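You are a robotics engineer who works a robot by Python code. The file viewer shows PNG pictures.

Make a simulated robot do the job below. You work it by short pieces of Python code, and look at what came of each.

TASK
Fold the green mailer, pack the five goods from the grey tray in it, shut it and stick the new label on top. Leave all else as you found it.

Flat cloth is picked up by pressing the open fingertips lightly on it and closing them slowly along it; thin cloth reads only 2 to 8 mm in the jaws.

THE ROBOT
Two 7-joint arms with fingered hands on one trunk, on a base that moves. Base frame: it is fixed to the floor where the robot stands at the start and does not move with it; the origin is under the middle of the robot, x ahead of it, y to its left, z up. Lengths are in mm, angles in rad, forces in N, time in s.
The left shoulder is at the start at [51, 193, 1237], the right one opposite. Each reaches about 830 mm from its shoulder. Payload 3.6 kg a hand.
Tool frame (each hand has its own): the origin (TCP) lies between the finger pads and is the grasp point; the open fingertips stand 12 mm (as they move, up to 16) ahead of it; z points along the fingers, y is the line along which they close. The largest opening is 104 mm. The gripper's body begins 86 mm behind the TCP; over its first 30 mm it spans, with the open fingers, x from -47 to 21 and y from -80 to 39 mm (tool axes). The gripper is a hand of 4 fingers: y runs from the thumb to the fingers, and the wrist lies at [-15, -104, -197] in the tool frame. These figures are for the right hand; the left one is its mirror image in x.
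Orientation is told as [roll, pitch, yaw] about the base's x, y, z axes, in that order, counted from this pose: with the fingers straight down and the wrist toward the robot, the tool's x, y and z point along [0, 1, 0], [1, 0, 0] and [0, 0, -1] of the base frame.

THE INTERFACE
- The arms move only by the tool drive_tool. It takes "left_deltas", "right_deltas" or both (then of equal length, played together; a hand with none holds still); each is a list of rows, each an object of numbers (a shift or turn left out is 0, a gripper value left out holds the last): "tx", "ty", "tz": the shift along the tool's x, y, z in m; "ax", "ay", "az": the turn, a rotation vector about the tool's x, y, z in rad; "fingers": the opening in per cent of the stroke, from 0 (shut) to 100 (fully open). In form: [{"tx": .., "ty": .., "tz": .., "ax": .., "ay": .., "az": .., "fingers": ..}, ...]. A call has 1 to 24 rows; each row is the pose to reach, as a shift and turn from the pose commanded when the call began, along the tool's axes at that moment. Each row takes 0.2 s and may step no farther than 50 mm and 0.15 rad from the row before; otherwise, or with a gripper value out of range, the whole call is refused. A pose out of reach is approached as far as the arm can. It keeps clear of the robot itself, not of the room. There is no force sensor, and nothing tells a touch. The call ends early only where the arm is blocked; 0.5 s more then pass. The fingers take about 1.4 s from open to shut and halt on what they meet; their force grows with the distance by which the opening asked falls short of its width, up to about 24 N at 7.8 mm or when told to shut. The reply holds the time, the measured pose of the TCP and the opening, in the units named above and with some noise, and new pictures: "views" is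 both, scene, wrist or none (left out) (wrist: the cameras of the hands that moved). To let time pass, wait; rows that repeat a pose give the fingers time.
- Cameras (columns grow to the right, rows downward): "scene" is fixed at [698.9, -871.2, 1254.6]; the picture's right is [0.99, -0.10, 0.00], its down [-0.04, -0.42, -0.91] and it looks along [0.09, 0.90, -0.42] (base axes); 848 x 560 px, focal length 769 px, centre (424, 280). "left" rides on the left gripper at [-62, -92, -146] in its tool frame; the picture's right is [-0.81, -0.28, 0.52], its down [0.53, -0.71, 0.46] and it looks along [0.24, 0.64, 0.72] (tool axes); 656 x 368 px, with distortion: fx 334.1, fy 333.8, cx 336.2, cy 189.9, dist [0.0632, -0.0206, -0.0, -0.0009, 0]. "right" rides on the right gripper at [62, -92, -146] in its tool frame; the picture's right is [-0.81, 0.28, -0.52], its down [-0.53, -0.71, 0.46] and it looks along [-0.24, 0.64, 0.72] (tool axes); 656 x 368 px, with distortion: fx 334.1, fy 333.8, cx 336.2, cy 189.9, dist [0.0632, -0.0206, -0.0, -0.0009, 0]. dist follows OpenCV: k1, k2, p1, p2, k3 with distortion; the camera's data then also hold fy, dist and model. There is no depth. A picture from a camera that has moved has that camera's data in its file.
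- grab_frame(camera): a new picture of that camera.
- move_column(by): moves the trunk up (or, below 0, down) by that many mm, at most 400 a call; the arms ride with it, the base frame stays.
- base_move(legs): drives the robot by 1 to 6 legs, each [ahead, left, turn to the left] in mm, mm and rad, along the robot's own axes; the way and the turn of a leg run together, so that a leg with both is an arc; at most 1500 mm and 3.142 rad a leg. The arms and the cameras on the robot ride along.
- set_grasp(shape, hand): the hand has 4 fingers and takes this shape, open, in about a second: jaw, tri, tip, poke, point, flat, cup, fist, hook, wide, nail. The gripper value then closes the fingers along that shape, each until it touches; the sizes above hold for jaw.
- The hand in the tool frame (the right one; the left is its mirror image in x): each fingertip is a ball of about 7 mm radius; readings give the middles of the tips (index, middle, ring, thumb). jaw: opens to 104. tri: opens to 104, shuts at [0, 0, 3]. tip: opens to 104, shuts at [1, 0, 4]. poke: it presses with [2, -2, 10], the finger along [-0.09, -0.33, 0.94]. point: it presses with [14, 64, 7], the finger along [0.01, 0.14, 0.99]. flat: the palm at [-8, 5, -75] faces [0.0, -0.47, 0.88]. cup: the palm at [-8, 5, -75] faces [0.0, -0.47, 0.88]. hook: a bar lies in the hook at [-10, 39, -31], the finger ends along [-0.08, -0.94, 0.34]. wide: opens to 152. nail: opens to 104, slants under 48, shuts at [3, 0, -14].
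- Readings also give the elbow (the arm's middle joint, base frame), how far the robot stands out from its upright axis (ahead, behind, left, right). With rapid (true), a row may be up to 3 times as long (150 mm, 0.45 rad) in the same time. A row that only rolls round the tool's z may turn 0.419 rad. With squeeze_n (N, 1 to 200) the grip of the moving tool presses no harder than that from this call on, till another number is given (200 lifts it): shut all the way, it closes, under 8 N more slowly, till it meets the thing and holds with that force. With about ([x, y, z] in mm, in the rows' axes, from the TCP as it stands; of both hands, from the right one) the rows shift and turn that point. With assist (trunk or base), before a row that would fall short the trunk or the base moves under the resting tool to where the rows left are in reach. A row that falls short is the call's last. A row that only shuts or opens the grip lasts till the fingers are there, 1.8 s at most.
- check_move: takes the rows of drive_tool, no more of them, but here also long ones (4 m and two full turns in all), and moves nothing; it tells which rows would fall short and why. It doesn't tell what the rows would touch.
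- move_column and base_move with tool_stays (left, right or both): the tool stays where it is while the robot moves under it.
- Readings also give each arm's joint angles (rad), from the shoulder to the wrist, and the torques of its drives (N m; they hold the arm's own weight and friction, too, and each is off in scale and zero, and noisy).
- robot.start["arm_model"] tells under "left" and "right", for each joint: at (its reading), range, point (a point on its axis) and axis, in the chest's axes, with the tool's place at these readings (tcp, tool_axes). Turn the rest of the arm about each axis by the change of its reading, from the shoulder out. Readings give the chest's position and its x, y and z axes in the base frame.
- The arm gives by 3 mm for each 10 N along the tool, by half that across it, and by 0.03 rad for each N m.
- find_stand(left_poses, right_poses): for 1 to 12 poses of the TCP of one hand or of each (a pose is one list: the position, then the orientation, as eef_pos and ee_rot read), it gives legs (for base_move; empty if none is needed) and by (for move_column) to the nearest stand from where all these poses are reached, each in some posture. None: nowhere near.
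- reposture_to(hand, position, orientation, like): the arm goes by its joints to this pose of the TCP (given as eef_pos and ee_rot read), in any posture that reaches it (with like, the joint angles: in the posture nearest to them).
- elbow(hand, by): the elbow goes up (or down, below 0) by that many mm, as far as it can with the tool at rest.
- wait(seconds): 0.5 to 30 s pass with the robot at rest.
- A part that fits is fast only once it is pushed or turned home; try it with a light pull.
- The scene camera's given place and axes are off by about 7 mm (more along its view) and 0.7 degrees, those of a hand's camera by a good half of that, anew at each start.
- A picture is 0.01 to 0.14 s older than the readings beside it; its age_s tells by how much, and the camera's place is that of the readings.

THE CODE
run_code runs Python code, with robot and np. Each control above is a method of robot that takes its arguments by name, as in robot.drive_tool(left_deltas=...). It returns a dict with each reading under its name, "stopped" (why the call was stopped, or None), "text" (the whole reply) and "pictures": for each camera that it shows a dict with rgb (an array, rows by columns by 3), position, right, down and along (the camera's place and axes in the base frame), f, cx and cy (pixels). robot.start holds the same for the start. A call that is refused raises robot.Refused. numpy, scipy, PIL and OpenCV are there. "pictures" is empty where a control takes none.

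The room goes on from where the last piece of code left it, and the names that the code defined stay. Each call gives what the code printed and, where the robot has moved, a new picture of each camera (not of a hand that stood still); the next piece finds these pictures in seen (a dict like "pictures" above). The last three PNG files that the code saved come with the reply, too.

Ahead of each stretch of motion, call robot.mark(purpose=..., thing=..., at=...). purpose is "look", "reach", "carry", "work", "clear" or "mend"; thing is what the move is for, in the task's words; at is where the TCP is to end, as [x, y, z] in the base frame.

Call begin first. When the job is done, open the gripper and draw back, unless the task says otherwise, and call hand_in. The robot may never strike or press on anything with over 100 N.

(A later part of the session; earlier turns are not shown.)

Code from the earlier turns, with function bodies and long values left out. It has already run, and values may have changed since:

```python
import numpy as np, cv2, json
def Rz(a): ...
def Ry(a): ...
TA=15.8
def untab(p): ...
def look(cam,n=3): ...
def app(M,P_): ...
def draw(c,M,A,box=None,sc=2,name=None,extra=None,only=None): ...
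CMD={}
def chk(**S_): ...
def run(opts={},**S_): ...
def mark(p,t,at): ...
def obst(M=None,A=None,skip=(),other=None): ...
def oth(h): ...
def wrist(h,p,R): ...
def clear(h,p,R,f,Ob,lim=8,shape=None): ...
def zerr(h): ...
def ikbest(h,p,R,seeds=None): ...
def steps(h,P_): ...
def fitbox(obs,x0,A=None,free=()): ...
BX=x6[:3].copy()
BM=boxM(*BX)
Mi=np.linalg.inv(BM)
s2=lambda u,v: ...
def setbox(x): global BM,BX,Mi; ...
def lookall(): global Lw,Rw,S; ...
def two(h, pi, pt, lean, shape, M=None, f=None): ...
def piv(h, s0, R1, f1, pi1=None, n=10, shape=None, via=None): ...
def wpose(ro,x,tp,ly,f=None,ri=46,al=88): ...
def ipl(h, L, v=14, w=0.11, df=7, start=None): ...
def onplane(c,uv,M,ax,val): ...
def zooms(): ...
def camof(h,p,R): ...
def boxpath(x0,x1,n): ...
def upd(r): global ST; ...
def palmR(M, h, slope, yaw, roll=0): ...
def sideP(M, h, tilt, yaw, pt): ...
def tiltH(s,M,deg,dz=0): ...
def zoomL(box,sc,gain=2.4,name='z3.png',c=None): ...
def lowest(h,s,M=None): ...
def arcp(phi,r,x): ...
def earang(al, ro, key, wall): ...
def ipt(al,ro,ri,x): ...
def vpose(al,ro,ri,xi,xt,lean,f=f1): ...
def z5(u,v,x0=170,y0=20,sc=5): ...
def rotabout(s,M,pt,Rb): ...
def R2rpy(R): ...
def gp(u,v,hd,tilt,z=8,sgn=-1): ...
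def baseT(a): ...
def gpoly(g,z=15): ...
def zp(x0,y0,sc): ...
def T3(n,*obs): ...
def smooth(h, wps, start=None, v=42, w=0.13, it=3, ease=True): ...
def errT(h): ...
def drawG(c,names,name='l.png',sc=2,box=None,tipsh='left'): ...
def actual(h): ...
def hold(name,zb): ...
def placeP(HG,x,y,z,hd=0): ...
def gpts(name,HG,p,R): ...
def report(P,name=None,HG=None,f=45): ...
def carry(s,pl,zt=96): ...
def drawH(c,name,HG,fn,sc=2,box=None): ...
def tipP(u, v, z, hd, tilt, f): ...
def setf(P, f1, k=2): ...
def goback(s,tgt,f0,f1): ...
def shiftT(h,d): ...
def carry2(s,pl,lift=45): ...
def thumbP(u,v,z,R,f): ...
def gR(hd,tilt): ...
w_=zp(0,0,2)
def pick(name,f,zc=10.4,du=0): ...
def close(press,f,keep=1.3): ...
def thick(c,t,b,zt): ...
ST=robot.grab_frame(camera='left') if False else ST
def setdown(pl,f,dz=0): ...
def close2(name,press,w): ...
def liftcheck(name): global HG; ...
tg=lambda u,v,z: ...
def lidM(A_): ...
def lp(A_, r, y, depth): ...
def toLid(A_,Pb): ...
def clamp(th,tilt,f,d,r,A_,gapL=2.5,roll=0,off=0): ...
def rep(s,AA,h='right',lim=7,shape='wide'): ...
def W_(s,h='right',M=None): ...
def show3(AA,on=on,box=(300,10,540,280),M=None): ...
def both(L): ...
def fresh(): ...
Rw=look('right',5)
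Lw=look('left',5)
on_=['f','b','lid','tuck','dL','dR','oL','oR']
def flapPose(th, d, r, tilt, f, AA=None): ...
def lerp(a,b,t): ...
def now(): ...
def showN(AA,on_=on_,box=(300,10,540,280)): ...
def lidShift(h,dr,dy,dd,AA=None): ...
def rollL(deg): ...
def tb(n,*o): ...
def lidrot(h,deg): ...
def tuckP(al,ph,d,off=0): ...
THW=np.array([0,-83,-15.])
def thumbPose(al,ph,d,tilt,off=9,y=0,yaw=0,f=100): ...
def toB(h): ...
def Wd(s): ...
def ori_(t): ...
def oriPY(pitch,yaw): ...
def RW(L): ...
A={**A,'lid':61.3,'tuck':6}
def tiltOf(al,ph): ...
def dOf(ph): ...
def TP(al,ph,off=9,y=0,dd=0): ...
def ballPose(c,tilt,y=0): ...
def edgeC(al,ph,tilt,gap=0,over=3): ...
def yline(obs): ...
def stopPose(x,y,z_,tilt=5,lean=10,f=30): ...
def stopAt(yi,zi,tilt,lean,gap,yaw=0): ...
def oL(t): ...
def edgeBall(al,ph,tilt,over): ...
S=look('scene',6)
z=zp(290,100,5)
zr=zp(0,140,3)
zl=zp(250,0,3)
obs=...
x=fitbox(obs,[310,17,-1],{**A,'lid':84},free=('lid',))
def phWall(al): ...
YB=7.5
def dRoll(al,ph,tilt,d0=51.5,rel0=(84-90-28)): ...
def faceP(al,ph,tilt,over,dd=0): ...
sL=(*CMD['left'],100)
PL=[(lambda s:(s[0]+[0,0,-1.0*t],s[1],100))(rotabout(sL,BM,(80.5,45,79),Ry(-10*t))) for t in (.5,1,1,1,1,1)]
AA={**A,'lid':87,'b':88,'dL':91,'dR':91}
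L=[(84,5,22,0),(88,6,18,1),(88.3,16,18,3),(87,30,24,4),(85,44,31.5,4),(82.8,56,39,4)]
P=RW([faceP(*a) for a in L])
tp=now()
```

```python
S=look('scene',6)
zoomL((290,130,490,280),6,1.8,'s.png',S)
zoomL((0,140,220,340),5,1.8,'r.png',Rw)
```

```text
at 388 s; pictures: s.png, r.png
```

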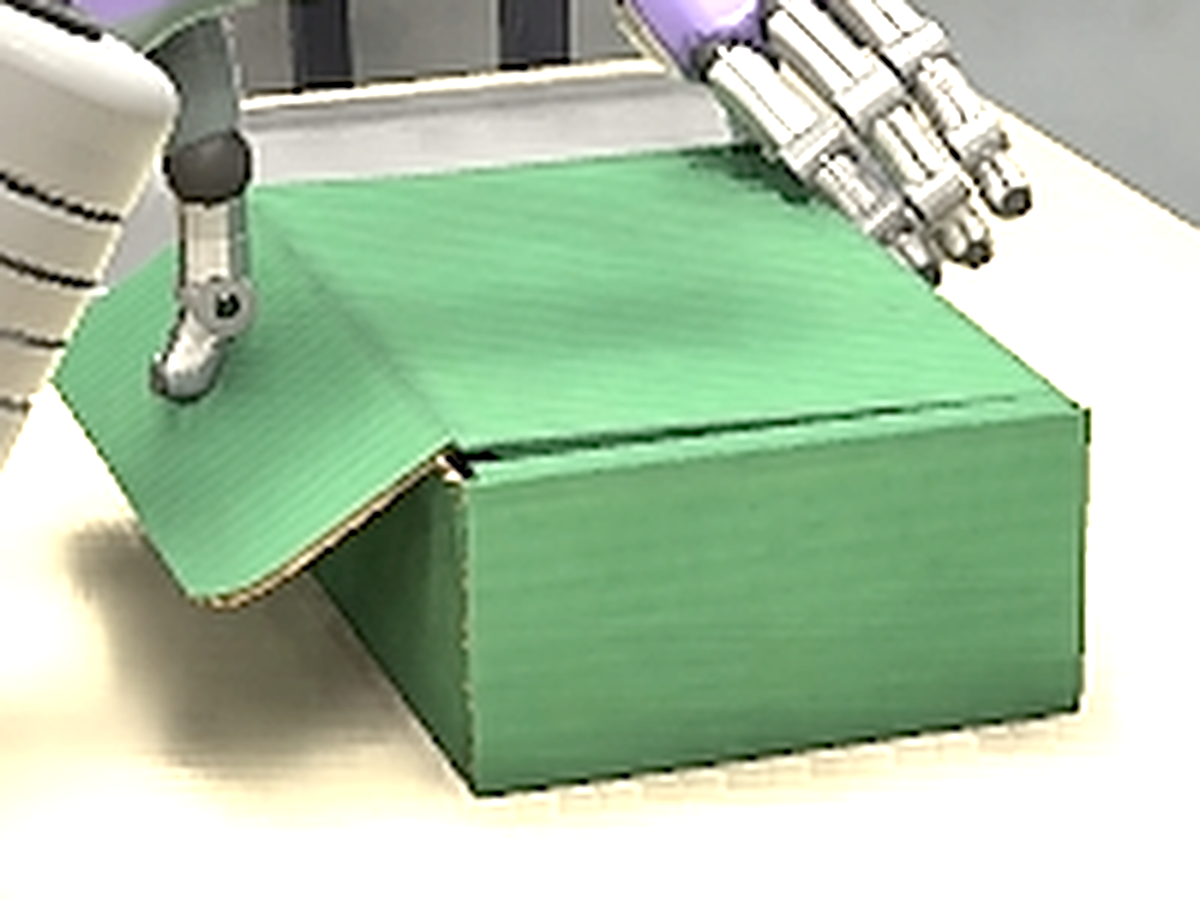

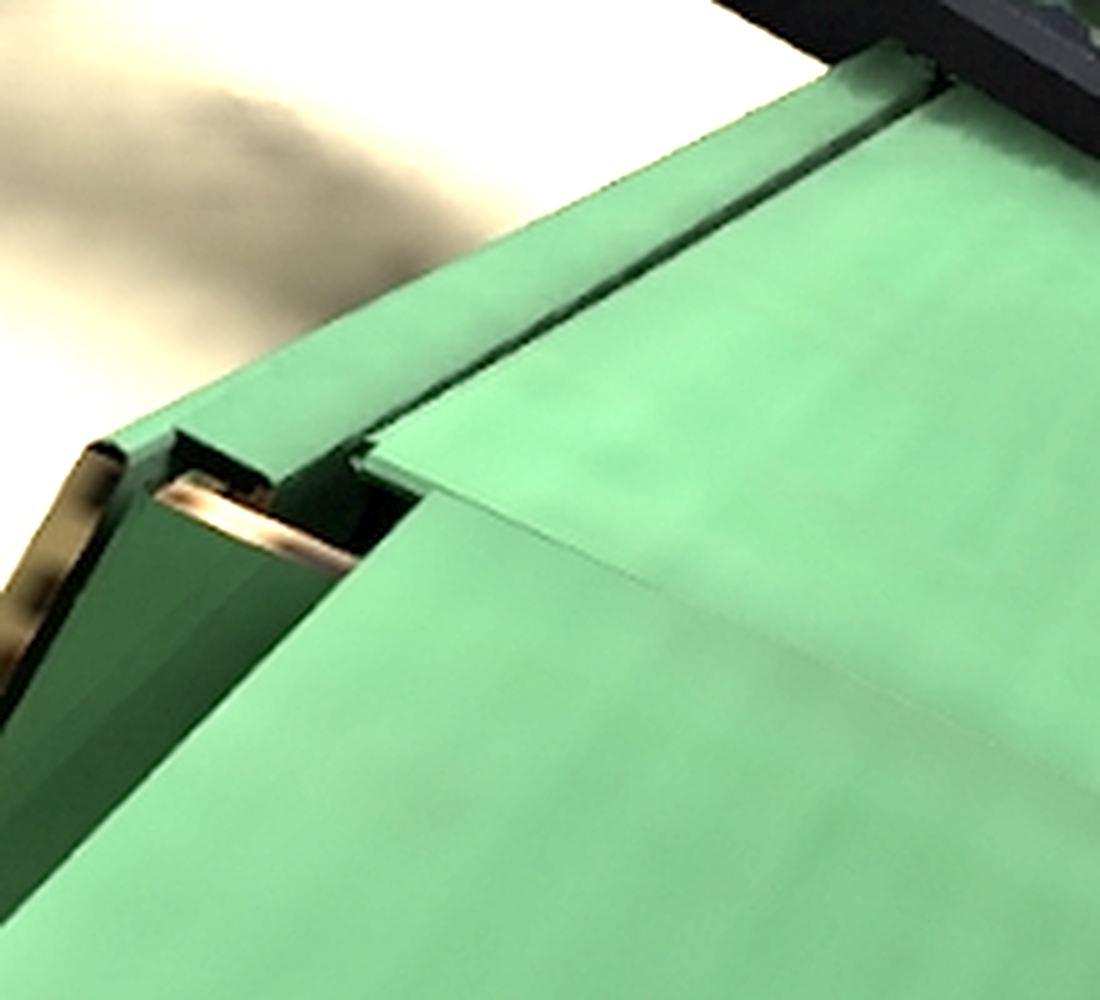

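```python
z=zp(290,130,6);zr=zp(0,140,5)
obs=[(S,z(478,797),'oR',0),(S,z(1080,710),'oR',1),(S,z(1087,415),'oR',2),(S,z(466,486),'oR',3),(Rw,zr(885,42),'oL',2),(Rw,zr(100,448),'oL',3),(Lw,w_(865,451),'oL',1),(Lw,w_(585,404),'oL',2)]
x=fitbox(obs,BX,AA);setbox(x)
print('creaseR',onplane(S,z(452,447),BM,1,-106).round(1),'tuckR',onplane(S,z(255,592),BM,1,-104).round(1),'creaseL',onplane(Rw,zr(372,455),BM,1,109.5).round(1),'hingeL',onplane(Rw,zr(955,85),BM,1,109.5).round(1),'fwL',onplane(Rw,zr(165,490),BM,1,117).round(1))
tp=now();b=app(Mi,tp['right'])[3];print(b.round(1),onplane(S,z(188,375),BM,1,b[1]).round(1),onplane(S,z(226,305),BM,1,b[1]-8).round(1),app(Mi,tp['left'])[0].round(1))
```

```text
[319.8  13.8  -1.9] {} median 1.2 bad []
creaseR [ -76.9 -106.    82.1] tuckR [-124.8 -104.    51.7] creaseL [-67.8 109.5  79.1] hingeL [ 78.9 109.5  77. ] fwL [-74.6 117.   74.8]
[-108.8   10.    65.1] [-113.8   10.    66.4] [-104.8    2.    86.3] [94.2 39.2 61.1]
at 388 s; pictures: scene
```

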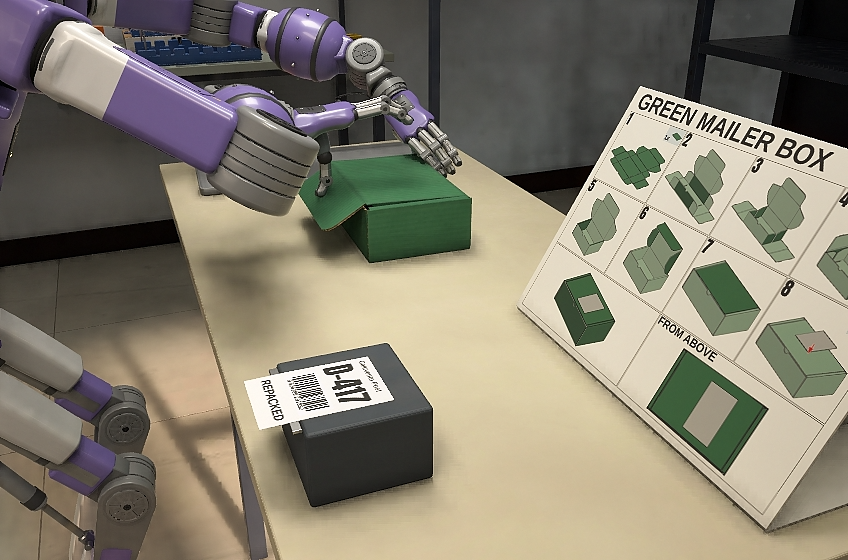

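```python
HX=77.5;YB=10
def dRoll(al,ph,tilt,d0=40.6,rel0=-6): return d0-7.5*np.radians((al+ph-90-tilt)-rel0)
def nowA():
    tp=now();out={}
    for h in tp:
        p,R=actual(h);out[h]=((tp[h]-CMD[h][0])@CMD[h][1])@R.T+p
    return out
print(app(Mi,nowA()['right'])[3].round(1),tuckP(89,34,40.6,9))
eoR=Rz(TA)@np.array([3.2,-1,-3.0])
L=[(88.5,45,44,2),(87.5,57,50,2),(86,66,54,2),(83,73,57,2),(79,81,59,2)]
P=RW([faceP(*a) for a in L]);print([ (faceP(*a)[0]+faceP(*a)[1]@THW).round().tolist() for a in L],steps('right',P))
AA={**AA,'b':89,'lid':80,'tuck':81}
print(clear('right',*P[2],obst(BM,AA,other=oth('left'),skip=('tuck',)),45));chk(right=P)
mark('work','tuck flap of the green mailer',P[-1][0])
run({},right=P)
lookall();showN(AA,box=(270,40,510,290));tp=nowA();print(app(Mi,tp['right'])[3].round(1),ST['right_fingertips'][3],app(Mi,tp['left'])[0].round(1))
```

```text
[-113.    10.6   69.3] [-111.42893065    0.           66.55355126]
[[-106.0, 10.0, 60.0], [-101.0, 10.0, 57.0], [-97.0, 10.0, 58.0], [-93.0, 10.0, 64.0], [-89.0, 10.0, 73.0]] (np.float64(11.3), np.float64(0.105))
W307 f:th_6 2, lid:th_4 21
5 rows: every row is in reach
right fingertips at the last pose, as now bent (base frame): [[765.0, 274.0, 1014.0], [770.0, 257.0, 1015.0], [772.0, 240.0, 1018.0], [683.0, 247.0, 872.0]]
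right err [-3.5 -0.1 -1.2] ang 0.016 gap 151.9 q [ 1.53  0.56 -1.76  2.15 -0.73 -1.72  1.67] elb [  71. -270.  200.]
left [[-17.6, 38.7, 13.8], [-30.8, 37.0, 3.1], [-40.4, 36.1, -11.0], [-36.1, 202.4, 21.4]]
right [[102.1, 15.1, -117.8], [101.5, -2.6, -118.9], [104.2, -19.6, -121.4], [159.7, 7.6, 38.1]]
[-91.1   7.4  70.7] [-1.9, -84.3, -16.2] [93.8 37.8 61.8]
at 390 s; pictures: scene, right, s.png, r.png, l.png
```

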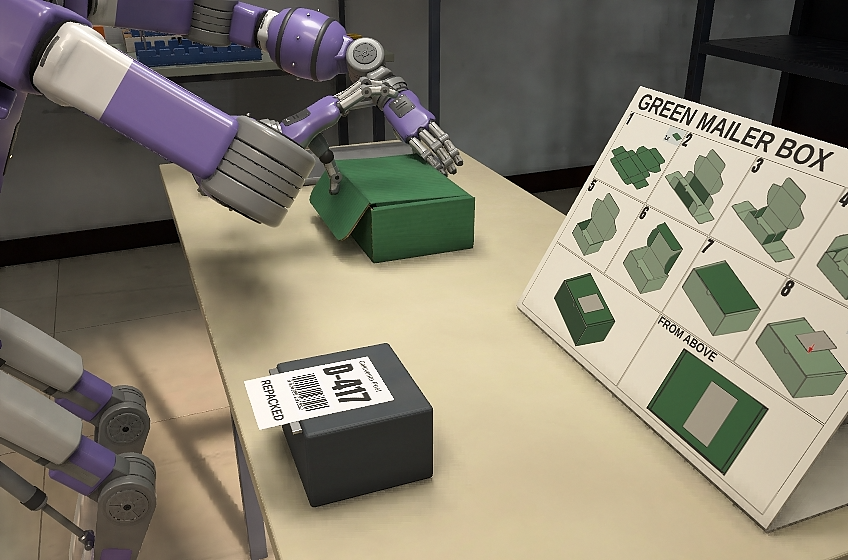

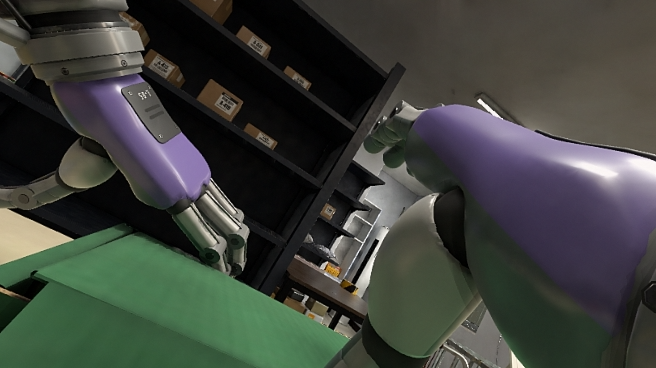

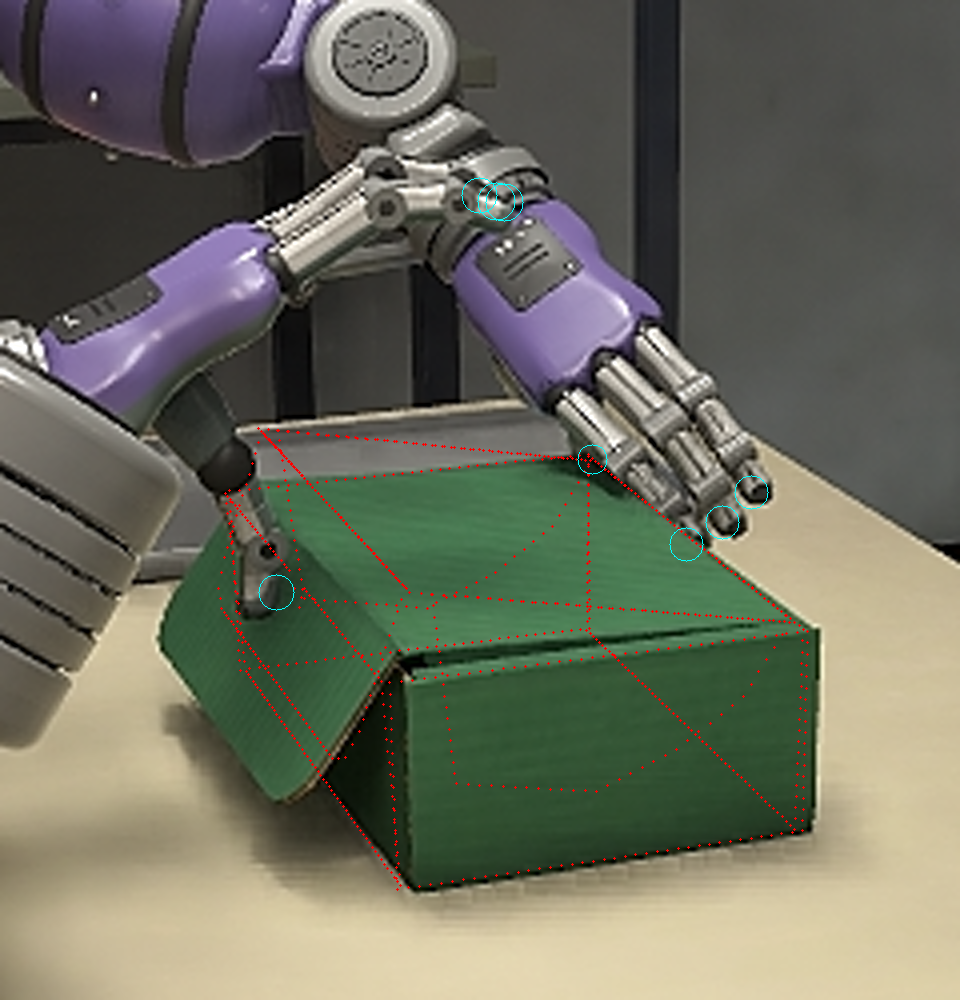

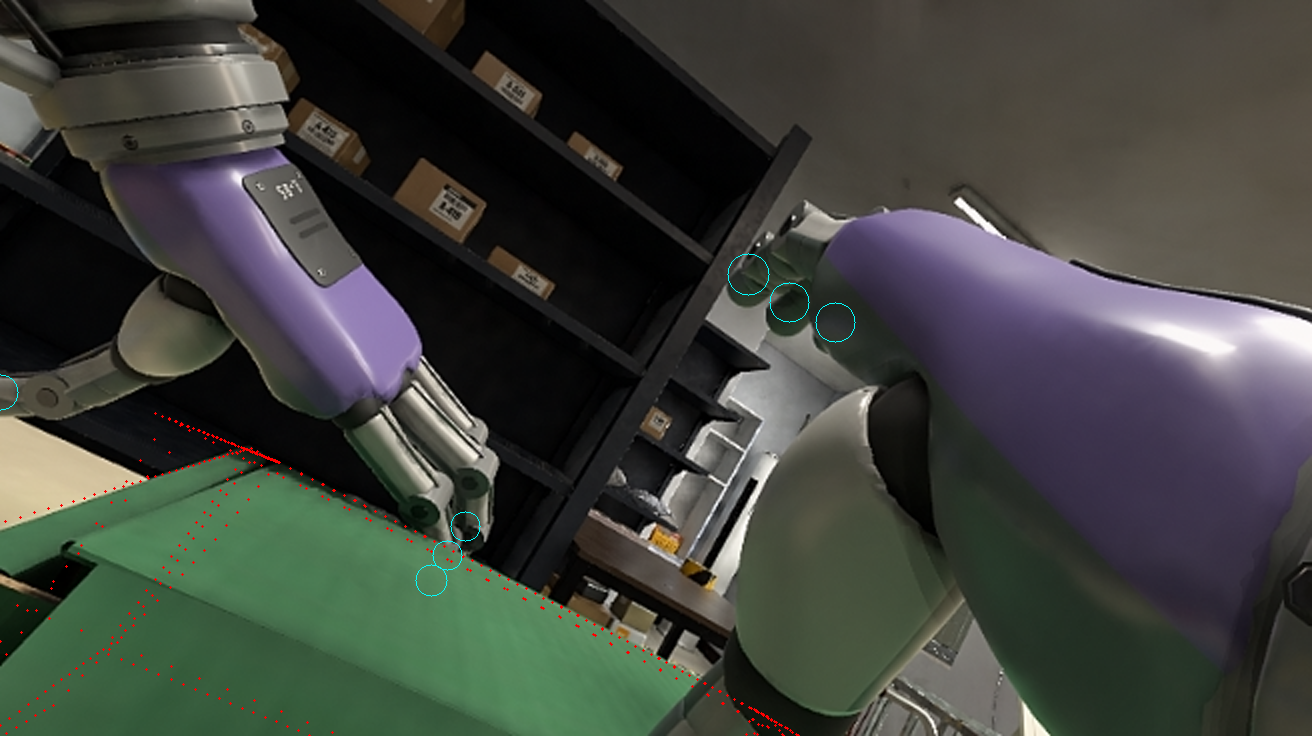

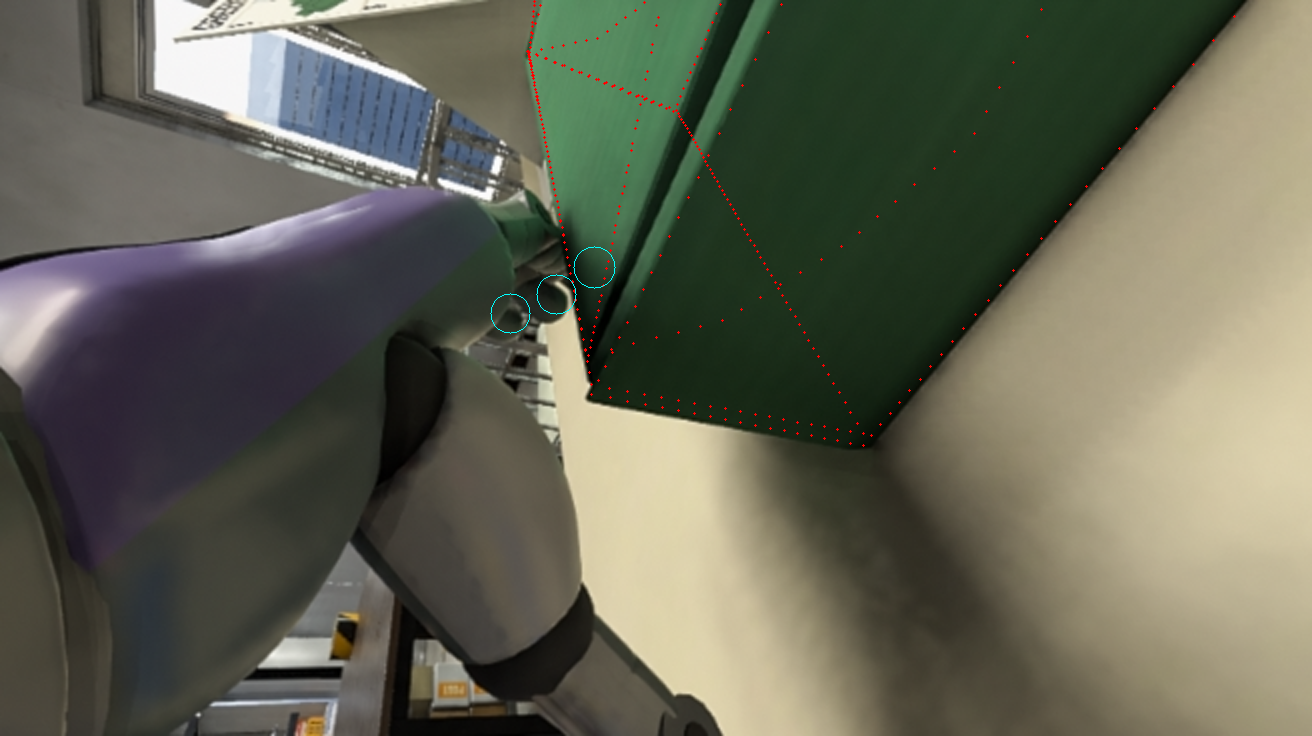

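```python
S=look('scene',6)
zoomL((290,130,490,280),6,1.8,'s.png',S)
z=zp(270,40,4)
obs=[(S,z(413,892),'oR',0),(S,z(812,830),'oR',1),(S,z(818,631),'oR',2),(S,z(408,682),'oR',3),(Rw,w_(246,449),'oL',2),(Lw,w_(865,449),'oL',1),(Lw,w_(587,400),'oL',2)]
x=fitbox(obs,BX,AA);setbox(x)
print('creaseR',onplane(S,z(397,655),BM,1,-106).round(1),'tuckR',onplane(S,z(305,785),BM,1,-104).round(1),'creaseL',onplane(Rw,w_(68,548),BM,1,109.5).round(1))
tp=nowA();print(app(Mi,tp['right'])[3].round(1),app(Mi,tp['left'])[0].round(1))
for c,t in (((-104,53),60),((-89,45),64),((-89,45),68)):
    w=Wd(ballPose(c,t,30));print(clear('right',*w,obst(BM,{**AA,'lid':89},other=oth('left'),skip=('tuck',)),70),untab(wrist('right',w[0],w[1])).round(),ikbest('right',w[0],w[1],[ST['right_joint angles']]))
```

```text
[322.6  13.5  -0.7] {} median 0.8 bad []
creaseR [ -76.7 -106.    83.1] tuckR [-111.3 -104.    38.7] creaseL [-66.3 109.5  81.4]
[-93.7   9.6  70.7] [91.8 36.  61.8]
W323 table:th_9 47, base:th_9 51, f:th_6 15, lid:th_6 27 [ -4.  33. 121.] [ 0.81  0.42 -1.08  2.1  -1.12 -1.2   1.33] e0/0.00 m0.41 j4 W323 elb[ -64. -229.   74.]
W345 table:th_9 39, base:th_9 38, f:th_9 2, lid:th_5 18 [ 7. 32. 97.] [ 0.83  0.42 -1.1   2.02 -1.21 -1.18  1.44] e0/0.00 m0.49 j4 W345 elb[ -59. -230.   76.]
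W356 table:wr3 26, base:th_9 38, f:th_9 2, lid:th_6 19 [ 4. 33. 81.] [ 0.82  0.43 -1.11  2.   -1.32 -1.17  1.51] e0/0.00 m0.51 j4 W356 elb[ -64. -230.   75.]
at 390 s; pictures: scene, s.png
```

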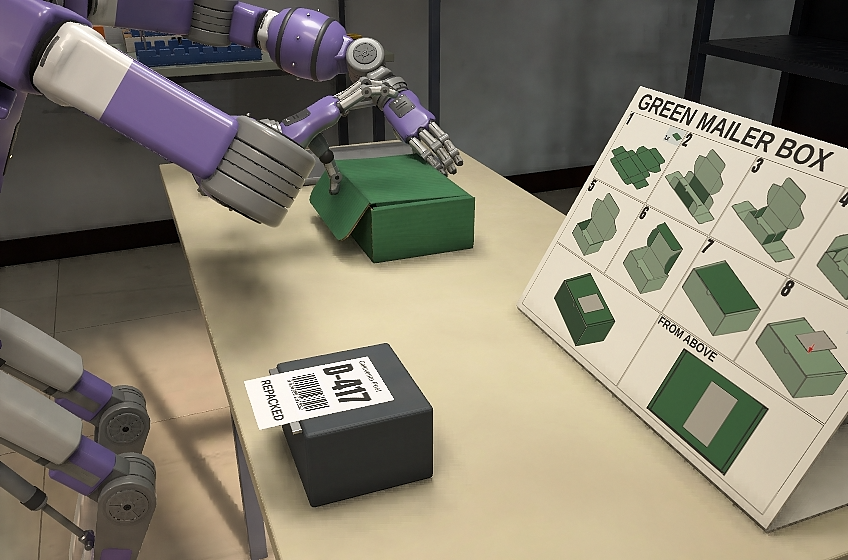

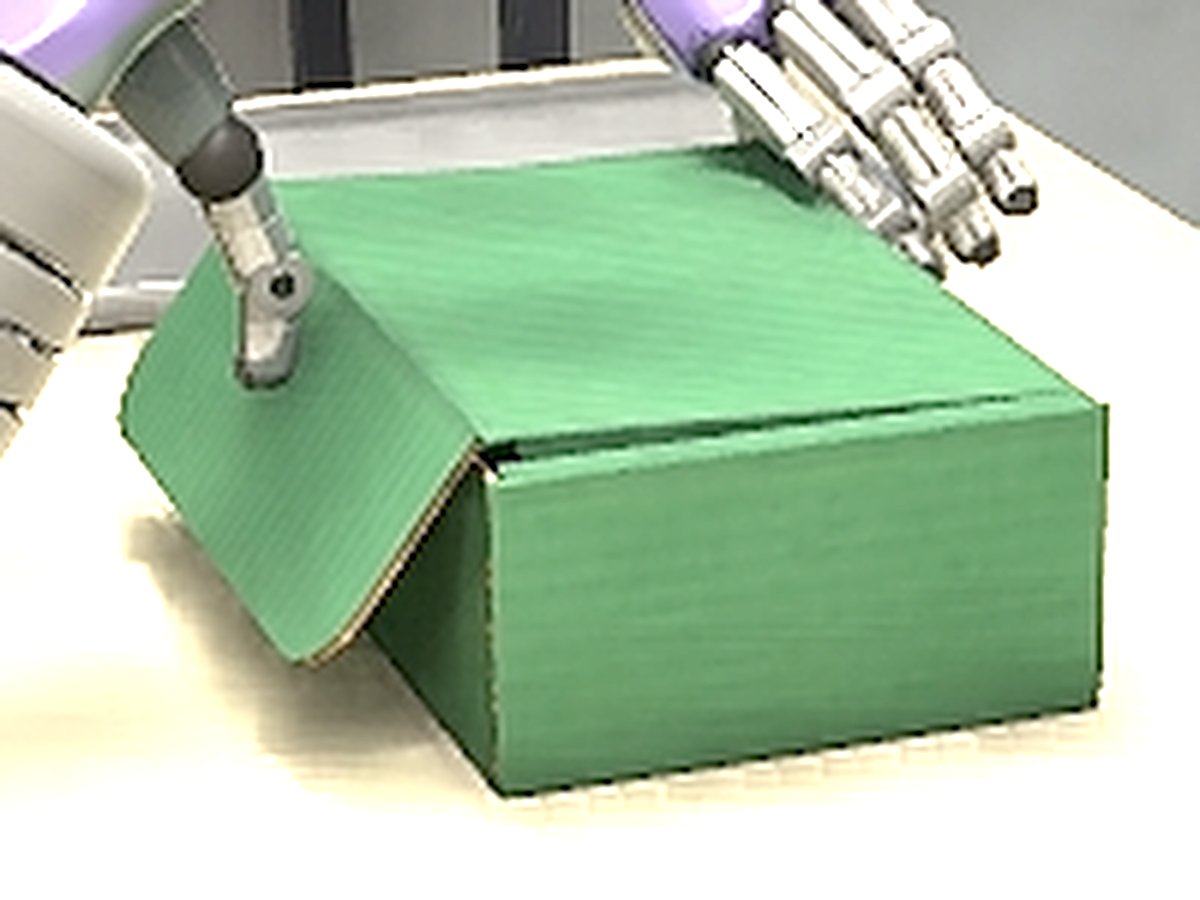

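```python
eoR=Rz(TA)@np.array([3.5,0,0.0])
P=RW([ballPose(c,t,y) for c,t,y in (((-100,62),60,18),((-102,53),61,26),((-95,47),63,30),((-87,44),65,30))]);print(steps('right',P));chk(right=P)
mark('work','tuck flap of the green mailer',P[-1][0])
run({},right=P)
lookall();S=look('scene',6);zoomL((290,130,490,280),6,1.8,'s.png',S);tp=nowA();print(app(Mi,tp['right'])[3].round(1),ST['right_fingertips'][3],app(Mi,tp['left'])[0].round(1))
```

```text
(np.float64(14.1), np.float64(0.035))
4 rows: every row is in reach
right fingertips at the last pose, as now bent (base frame): [[750.0, 291.0, 996.0], [756.0, 275.0, 996.0], [757.0, 258.0, 999.0], [684.0, 266.0, 846.0]]
right err [-9.3 -1.3 12.1] ang 0.063 gap 151.9 q [ 1.51  0.51 -1.81  2.09 -0.83 -1.72  1.69] elb [  71. -253.  195.]
[-96.6  15.   61.3] [-11.2, -83.1, -17.7] [91.5 37.6 63.4]
at 391 s; pictures: scene, right, s.png
```

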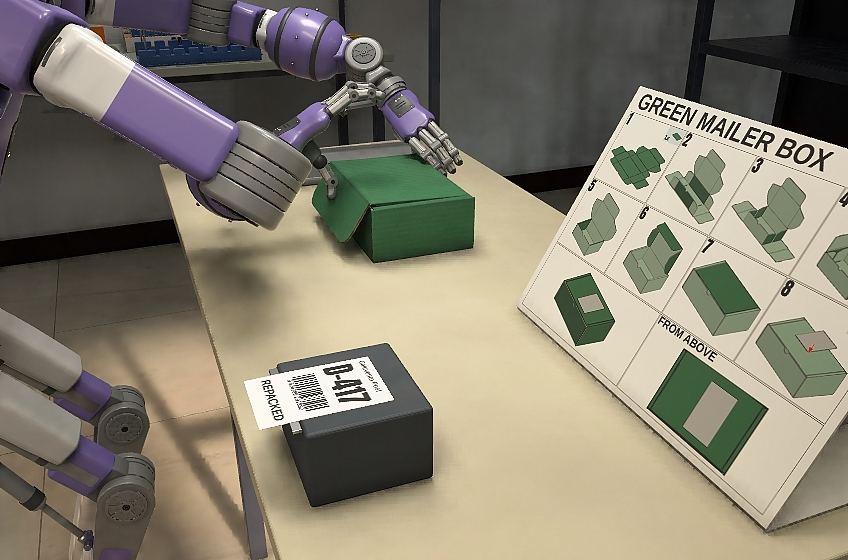

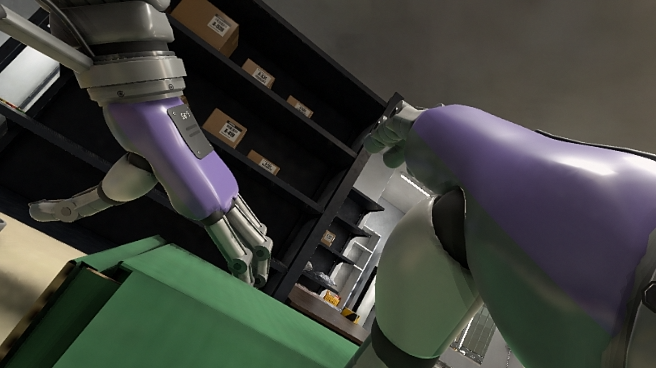

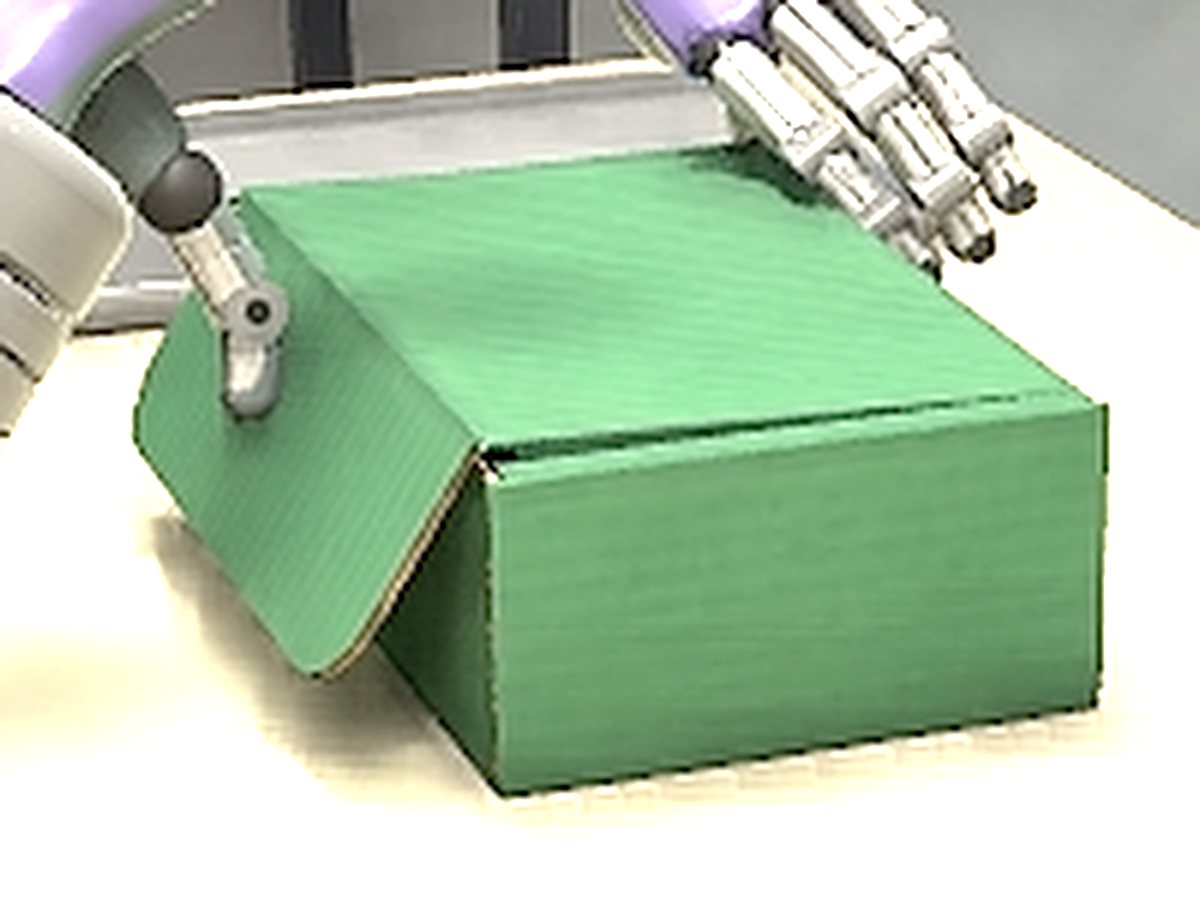

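```python
eoR=Rz(TA)@np.array([1.0,0,0.0])
P=RW([ballPose(c,t,y) for c,t,y in (((-99,61),62,17),((-114,68),56,19),((-127,83),49,23),((-132,100),43,26),((-131,116),40,28))]);print(steps('right',P));chk(right=P)
mark('mend','tuck flap of the green mailer',P[-1][0])
run({},right=P)
lookall();S=look('scene',6);zoomL((270,110,490,280),5,1.8,'s.png',S);tp=nowA();print(app(Mi,tp['right'])[3].round(1),ST['right_fingertips'][3],app(Mi,tp['left'])[0].round(1))
zoomL((0,0,656,368),2,1.5,'r.png',Rw);zoomL((0,0,656,368),2,2,'l.png',Lw)
```

```text
(np.float64(22.3), np.float64(0.122))
5 rows: every row is in reach
right fingertips at the last pose, as now bent (base frame): [[760.0, 292.0, 1024.0], [766.0, 275.0, 1024.0], [768.0, 259.0, 1028.0], [641.0, 242.0, 920.0]]
right err [ 0.2 -0.9  0.5] ang 0.011 gap 151.9 q [ 1.61  0.52 -1.55  2.33 -0.25 -1.81  1.49] elb [  91. -253.  222.]
[-129.1   28.   116. ] [1.0, -84.3, -14.5] [88.2 33.4 58.7]
at 393 s; pictures: scene, right, s.png, r.png, l.png
```

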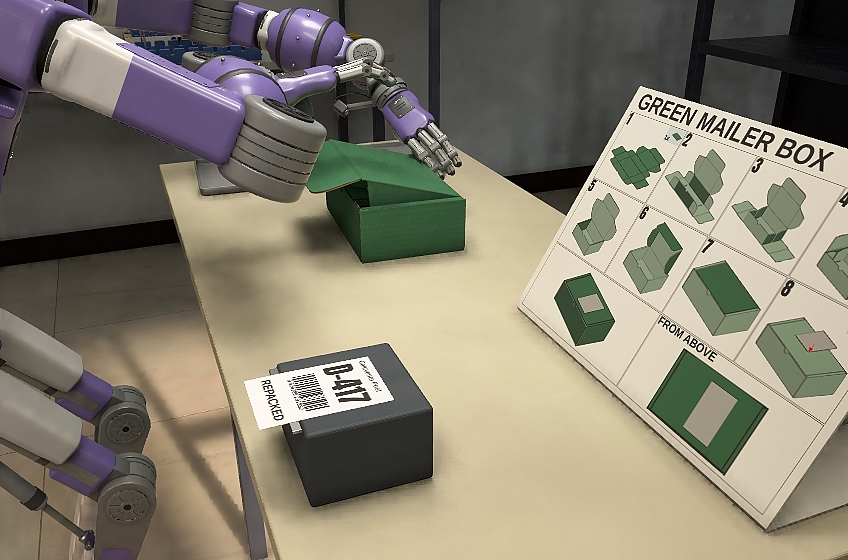

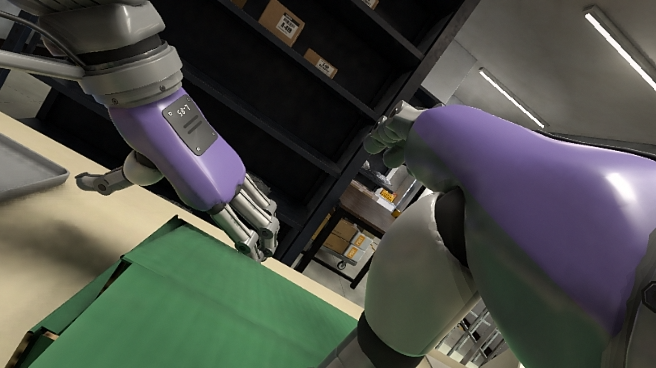

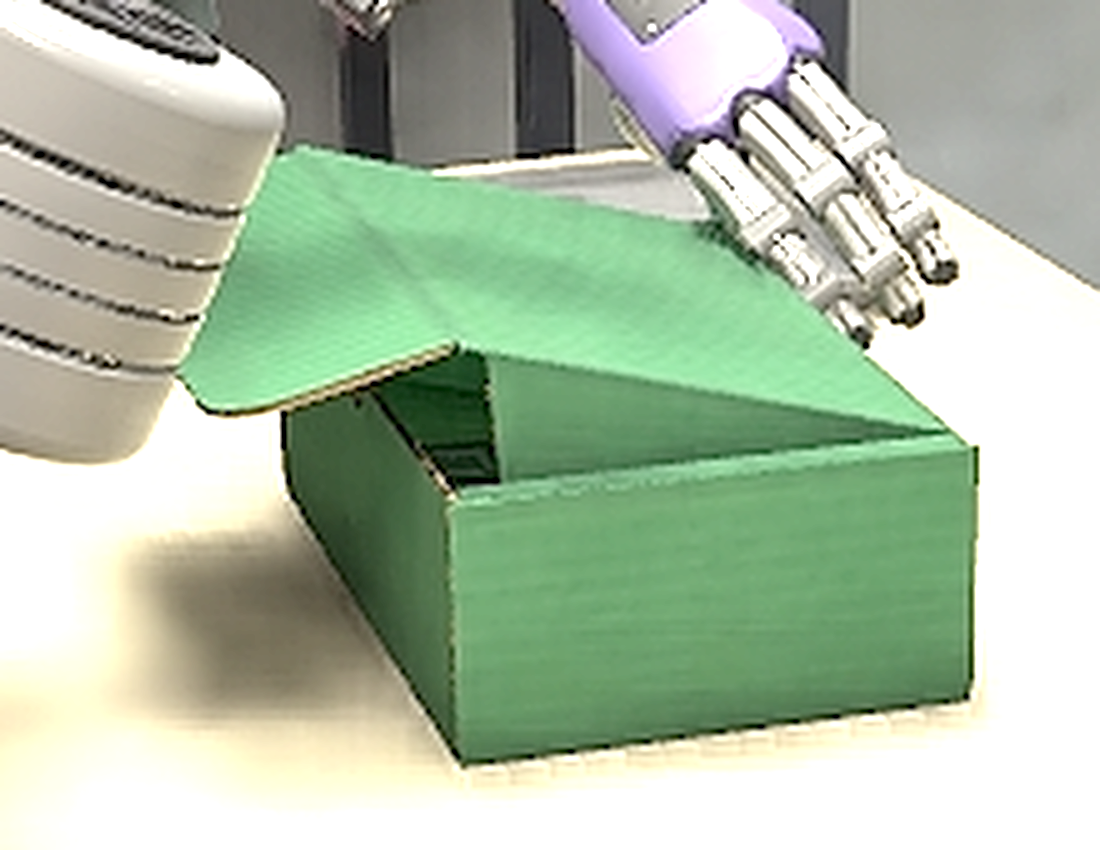

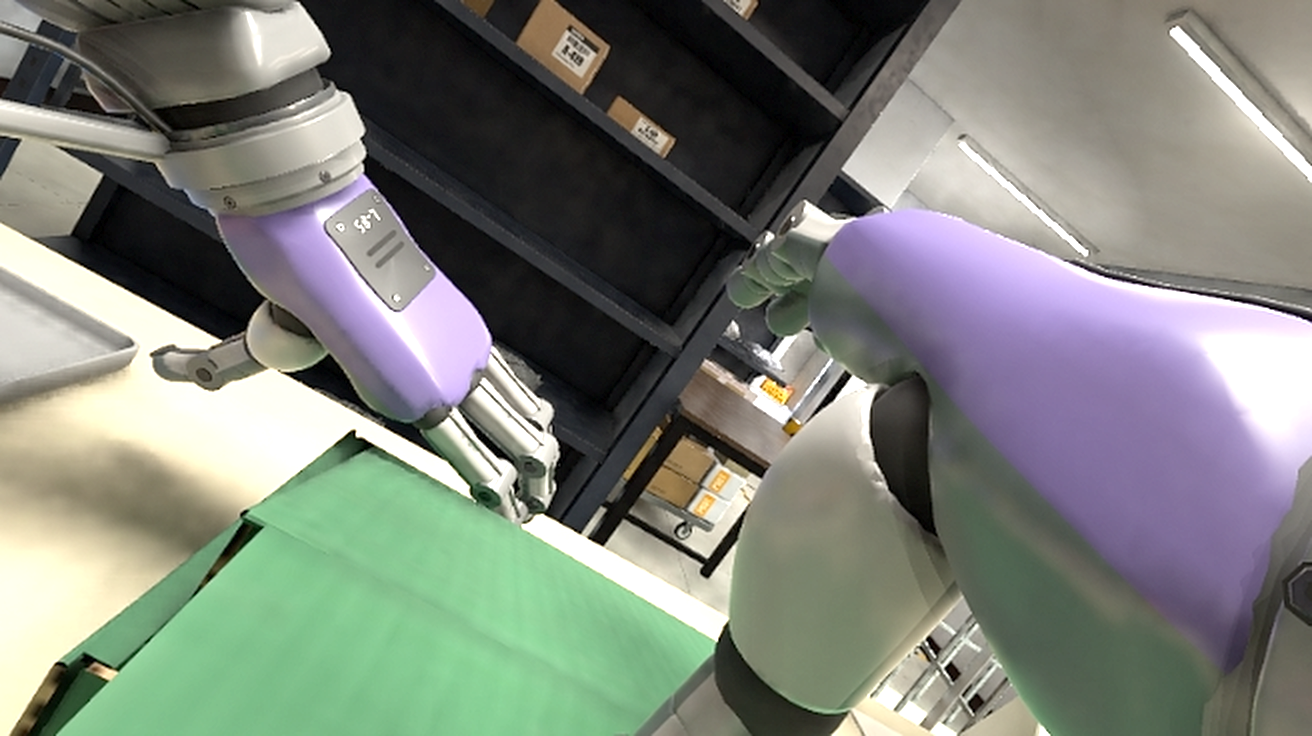

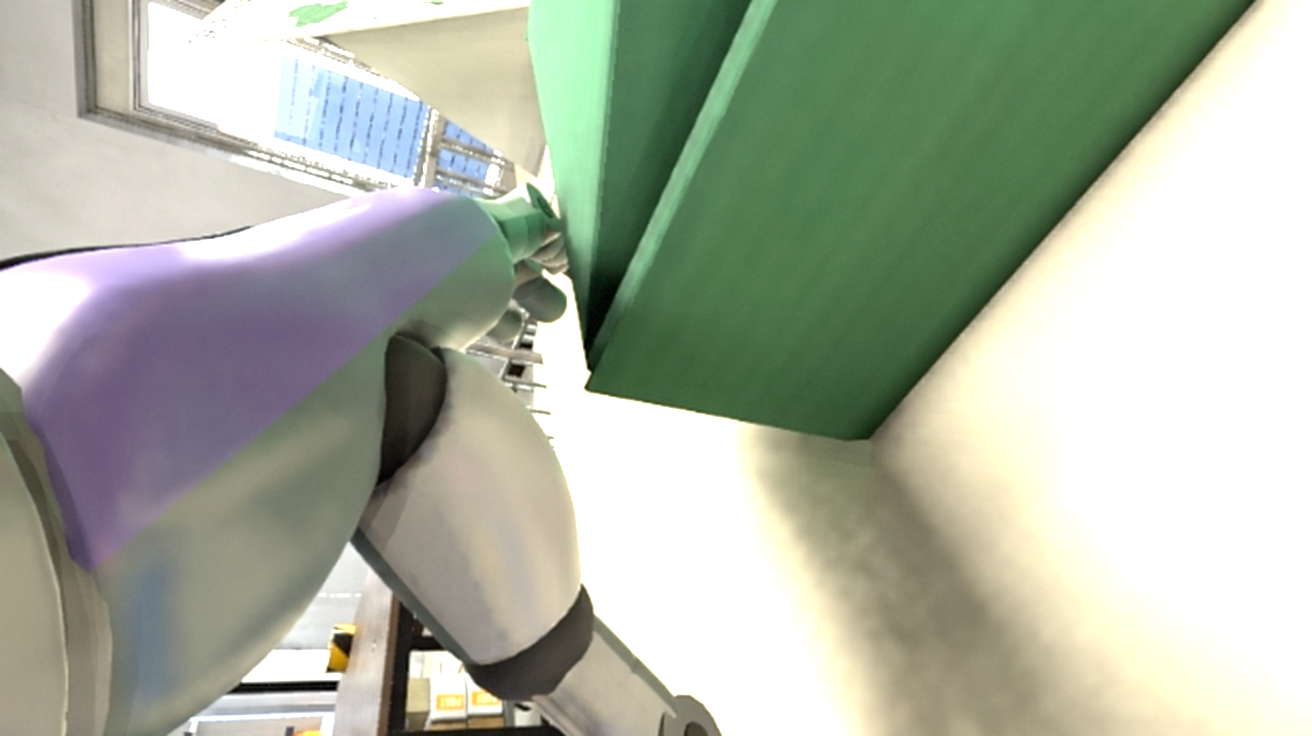

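```python
z=zp(270,110,5)
obs=[(S,z(463,767),'oR',0),(S,z(972,696),'oR',1),(S,z(976,450),'oR',2),(S,z(452,503),'oR',3),(S,z(285,487),'oL',0),(Rw,w_(352,433),'oL',2),(Rw,w_(58,666),'oL',3),(Lw,w_(865,440),'oL',1),(Lw,w_(587,389),'oL',2)]
x=fitbox(obs,BX,AA);setbox(x);Mt=BM
cR=onplane(S,z(456,347),BM,1,-104);tR=onplane(S,z(262,408),BM,1,-104);print('creaseR',cR.round(1),'tuckR',tR.round(1),'s',np.degrees(np.arctan2(cR[2]-tR[2],cR[0]-tR[0])))
tb('creaseL',(Rw,*w_(245,516)),(S,*z(297,147)))
print('edge',onplane(S,z(182,378),BM,1,-60).round(1),onplane(S,z(200,404),BM,1,-87).round(1),'hinge',onplane(S,z(947,432),BM,1,-109.5).round(1),'fwR',onplane(S,z(452,493),BM,1,-116).round(1))
tp=nowA();print(app(Mi,tp['right'])[3].round(1),app(Mi,tp['left'])[0].round(1))
AA={**AA,'b':87.5,'lid':79,'tuck':24,'f':88};draw(S,BM,AA,(270,110,490,280),5,'s.png',only=on_,extra=tp['right']);draw(Rw,BM,AA,None,2,'r.png',only=on_)
```

```text
[313.7  14.2  -3.4] {} median 0.9 bad [('oL', 1, 5)]
creaseR [ -71.5 -104.   117.6] tuckR [-126.2 -104.   106. ] s 12.044892935863453
creaseL [[-71.2 107.5 119.6]] [0.3, 0.3]
edge [-140.4  -60.   102. ] [-140.3  -87.   103.1] hinge [  71.2 -109.5   79.1] fwR [ -77.1 -116.    79.9]
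[-121.3   21.8  116. ] [95.5 37.4 58.7]
at 393 s; pictures: scene, s.png, r.png
```

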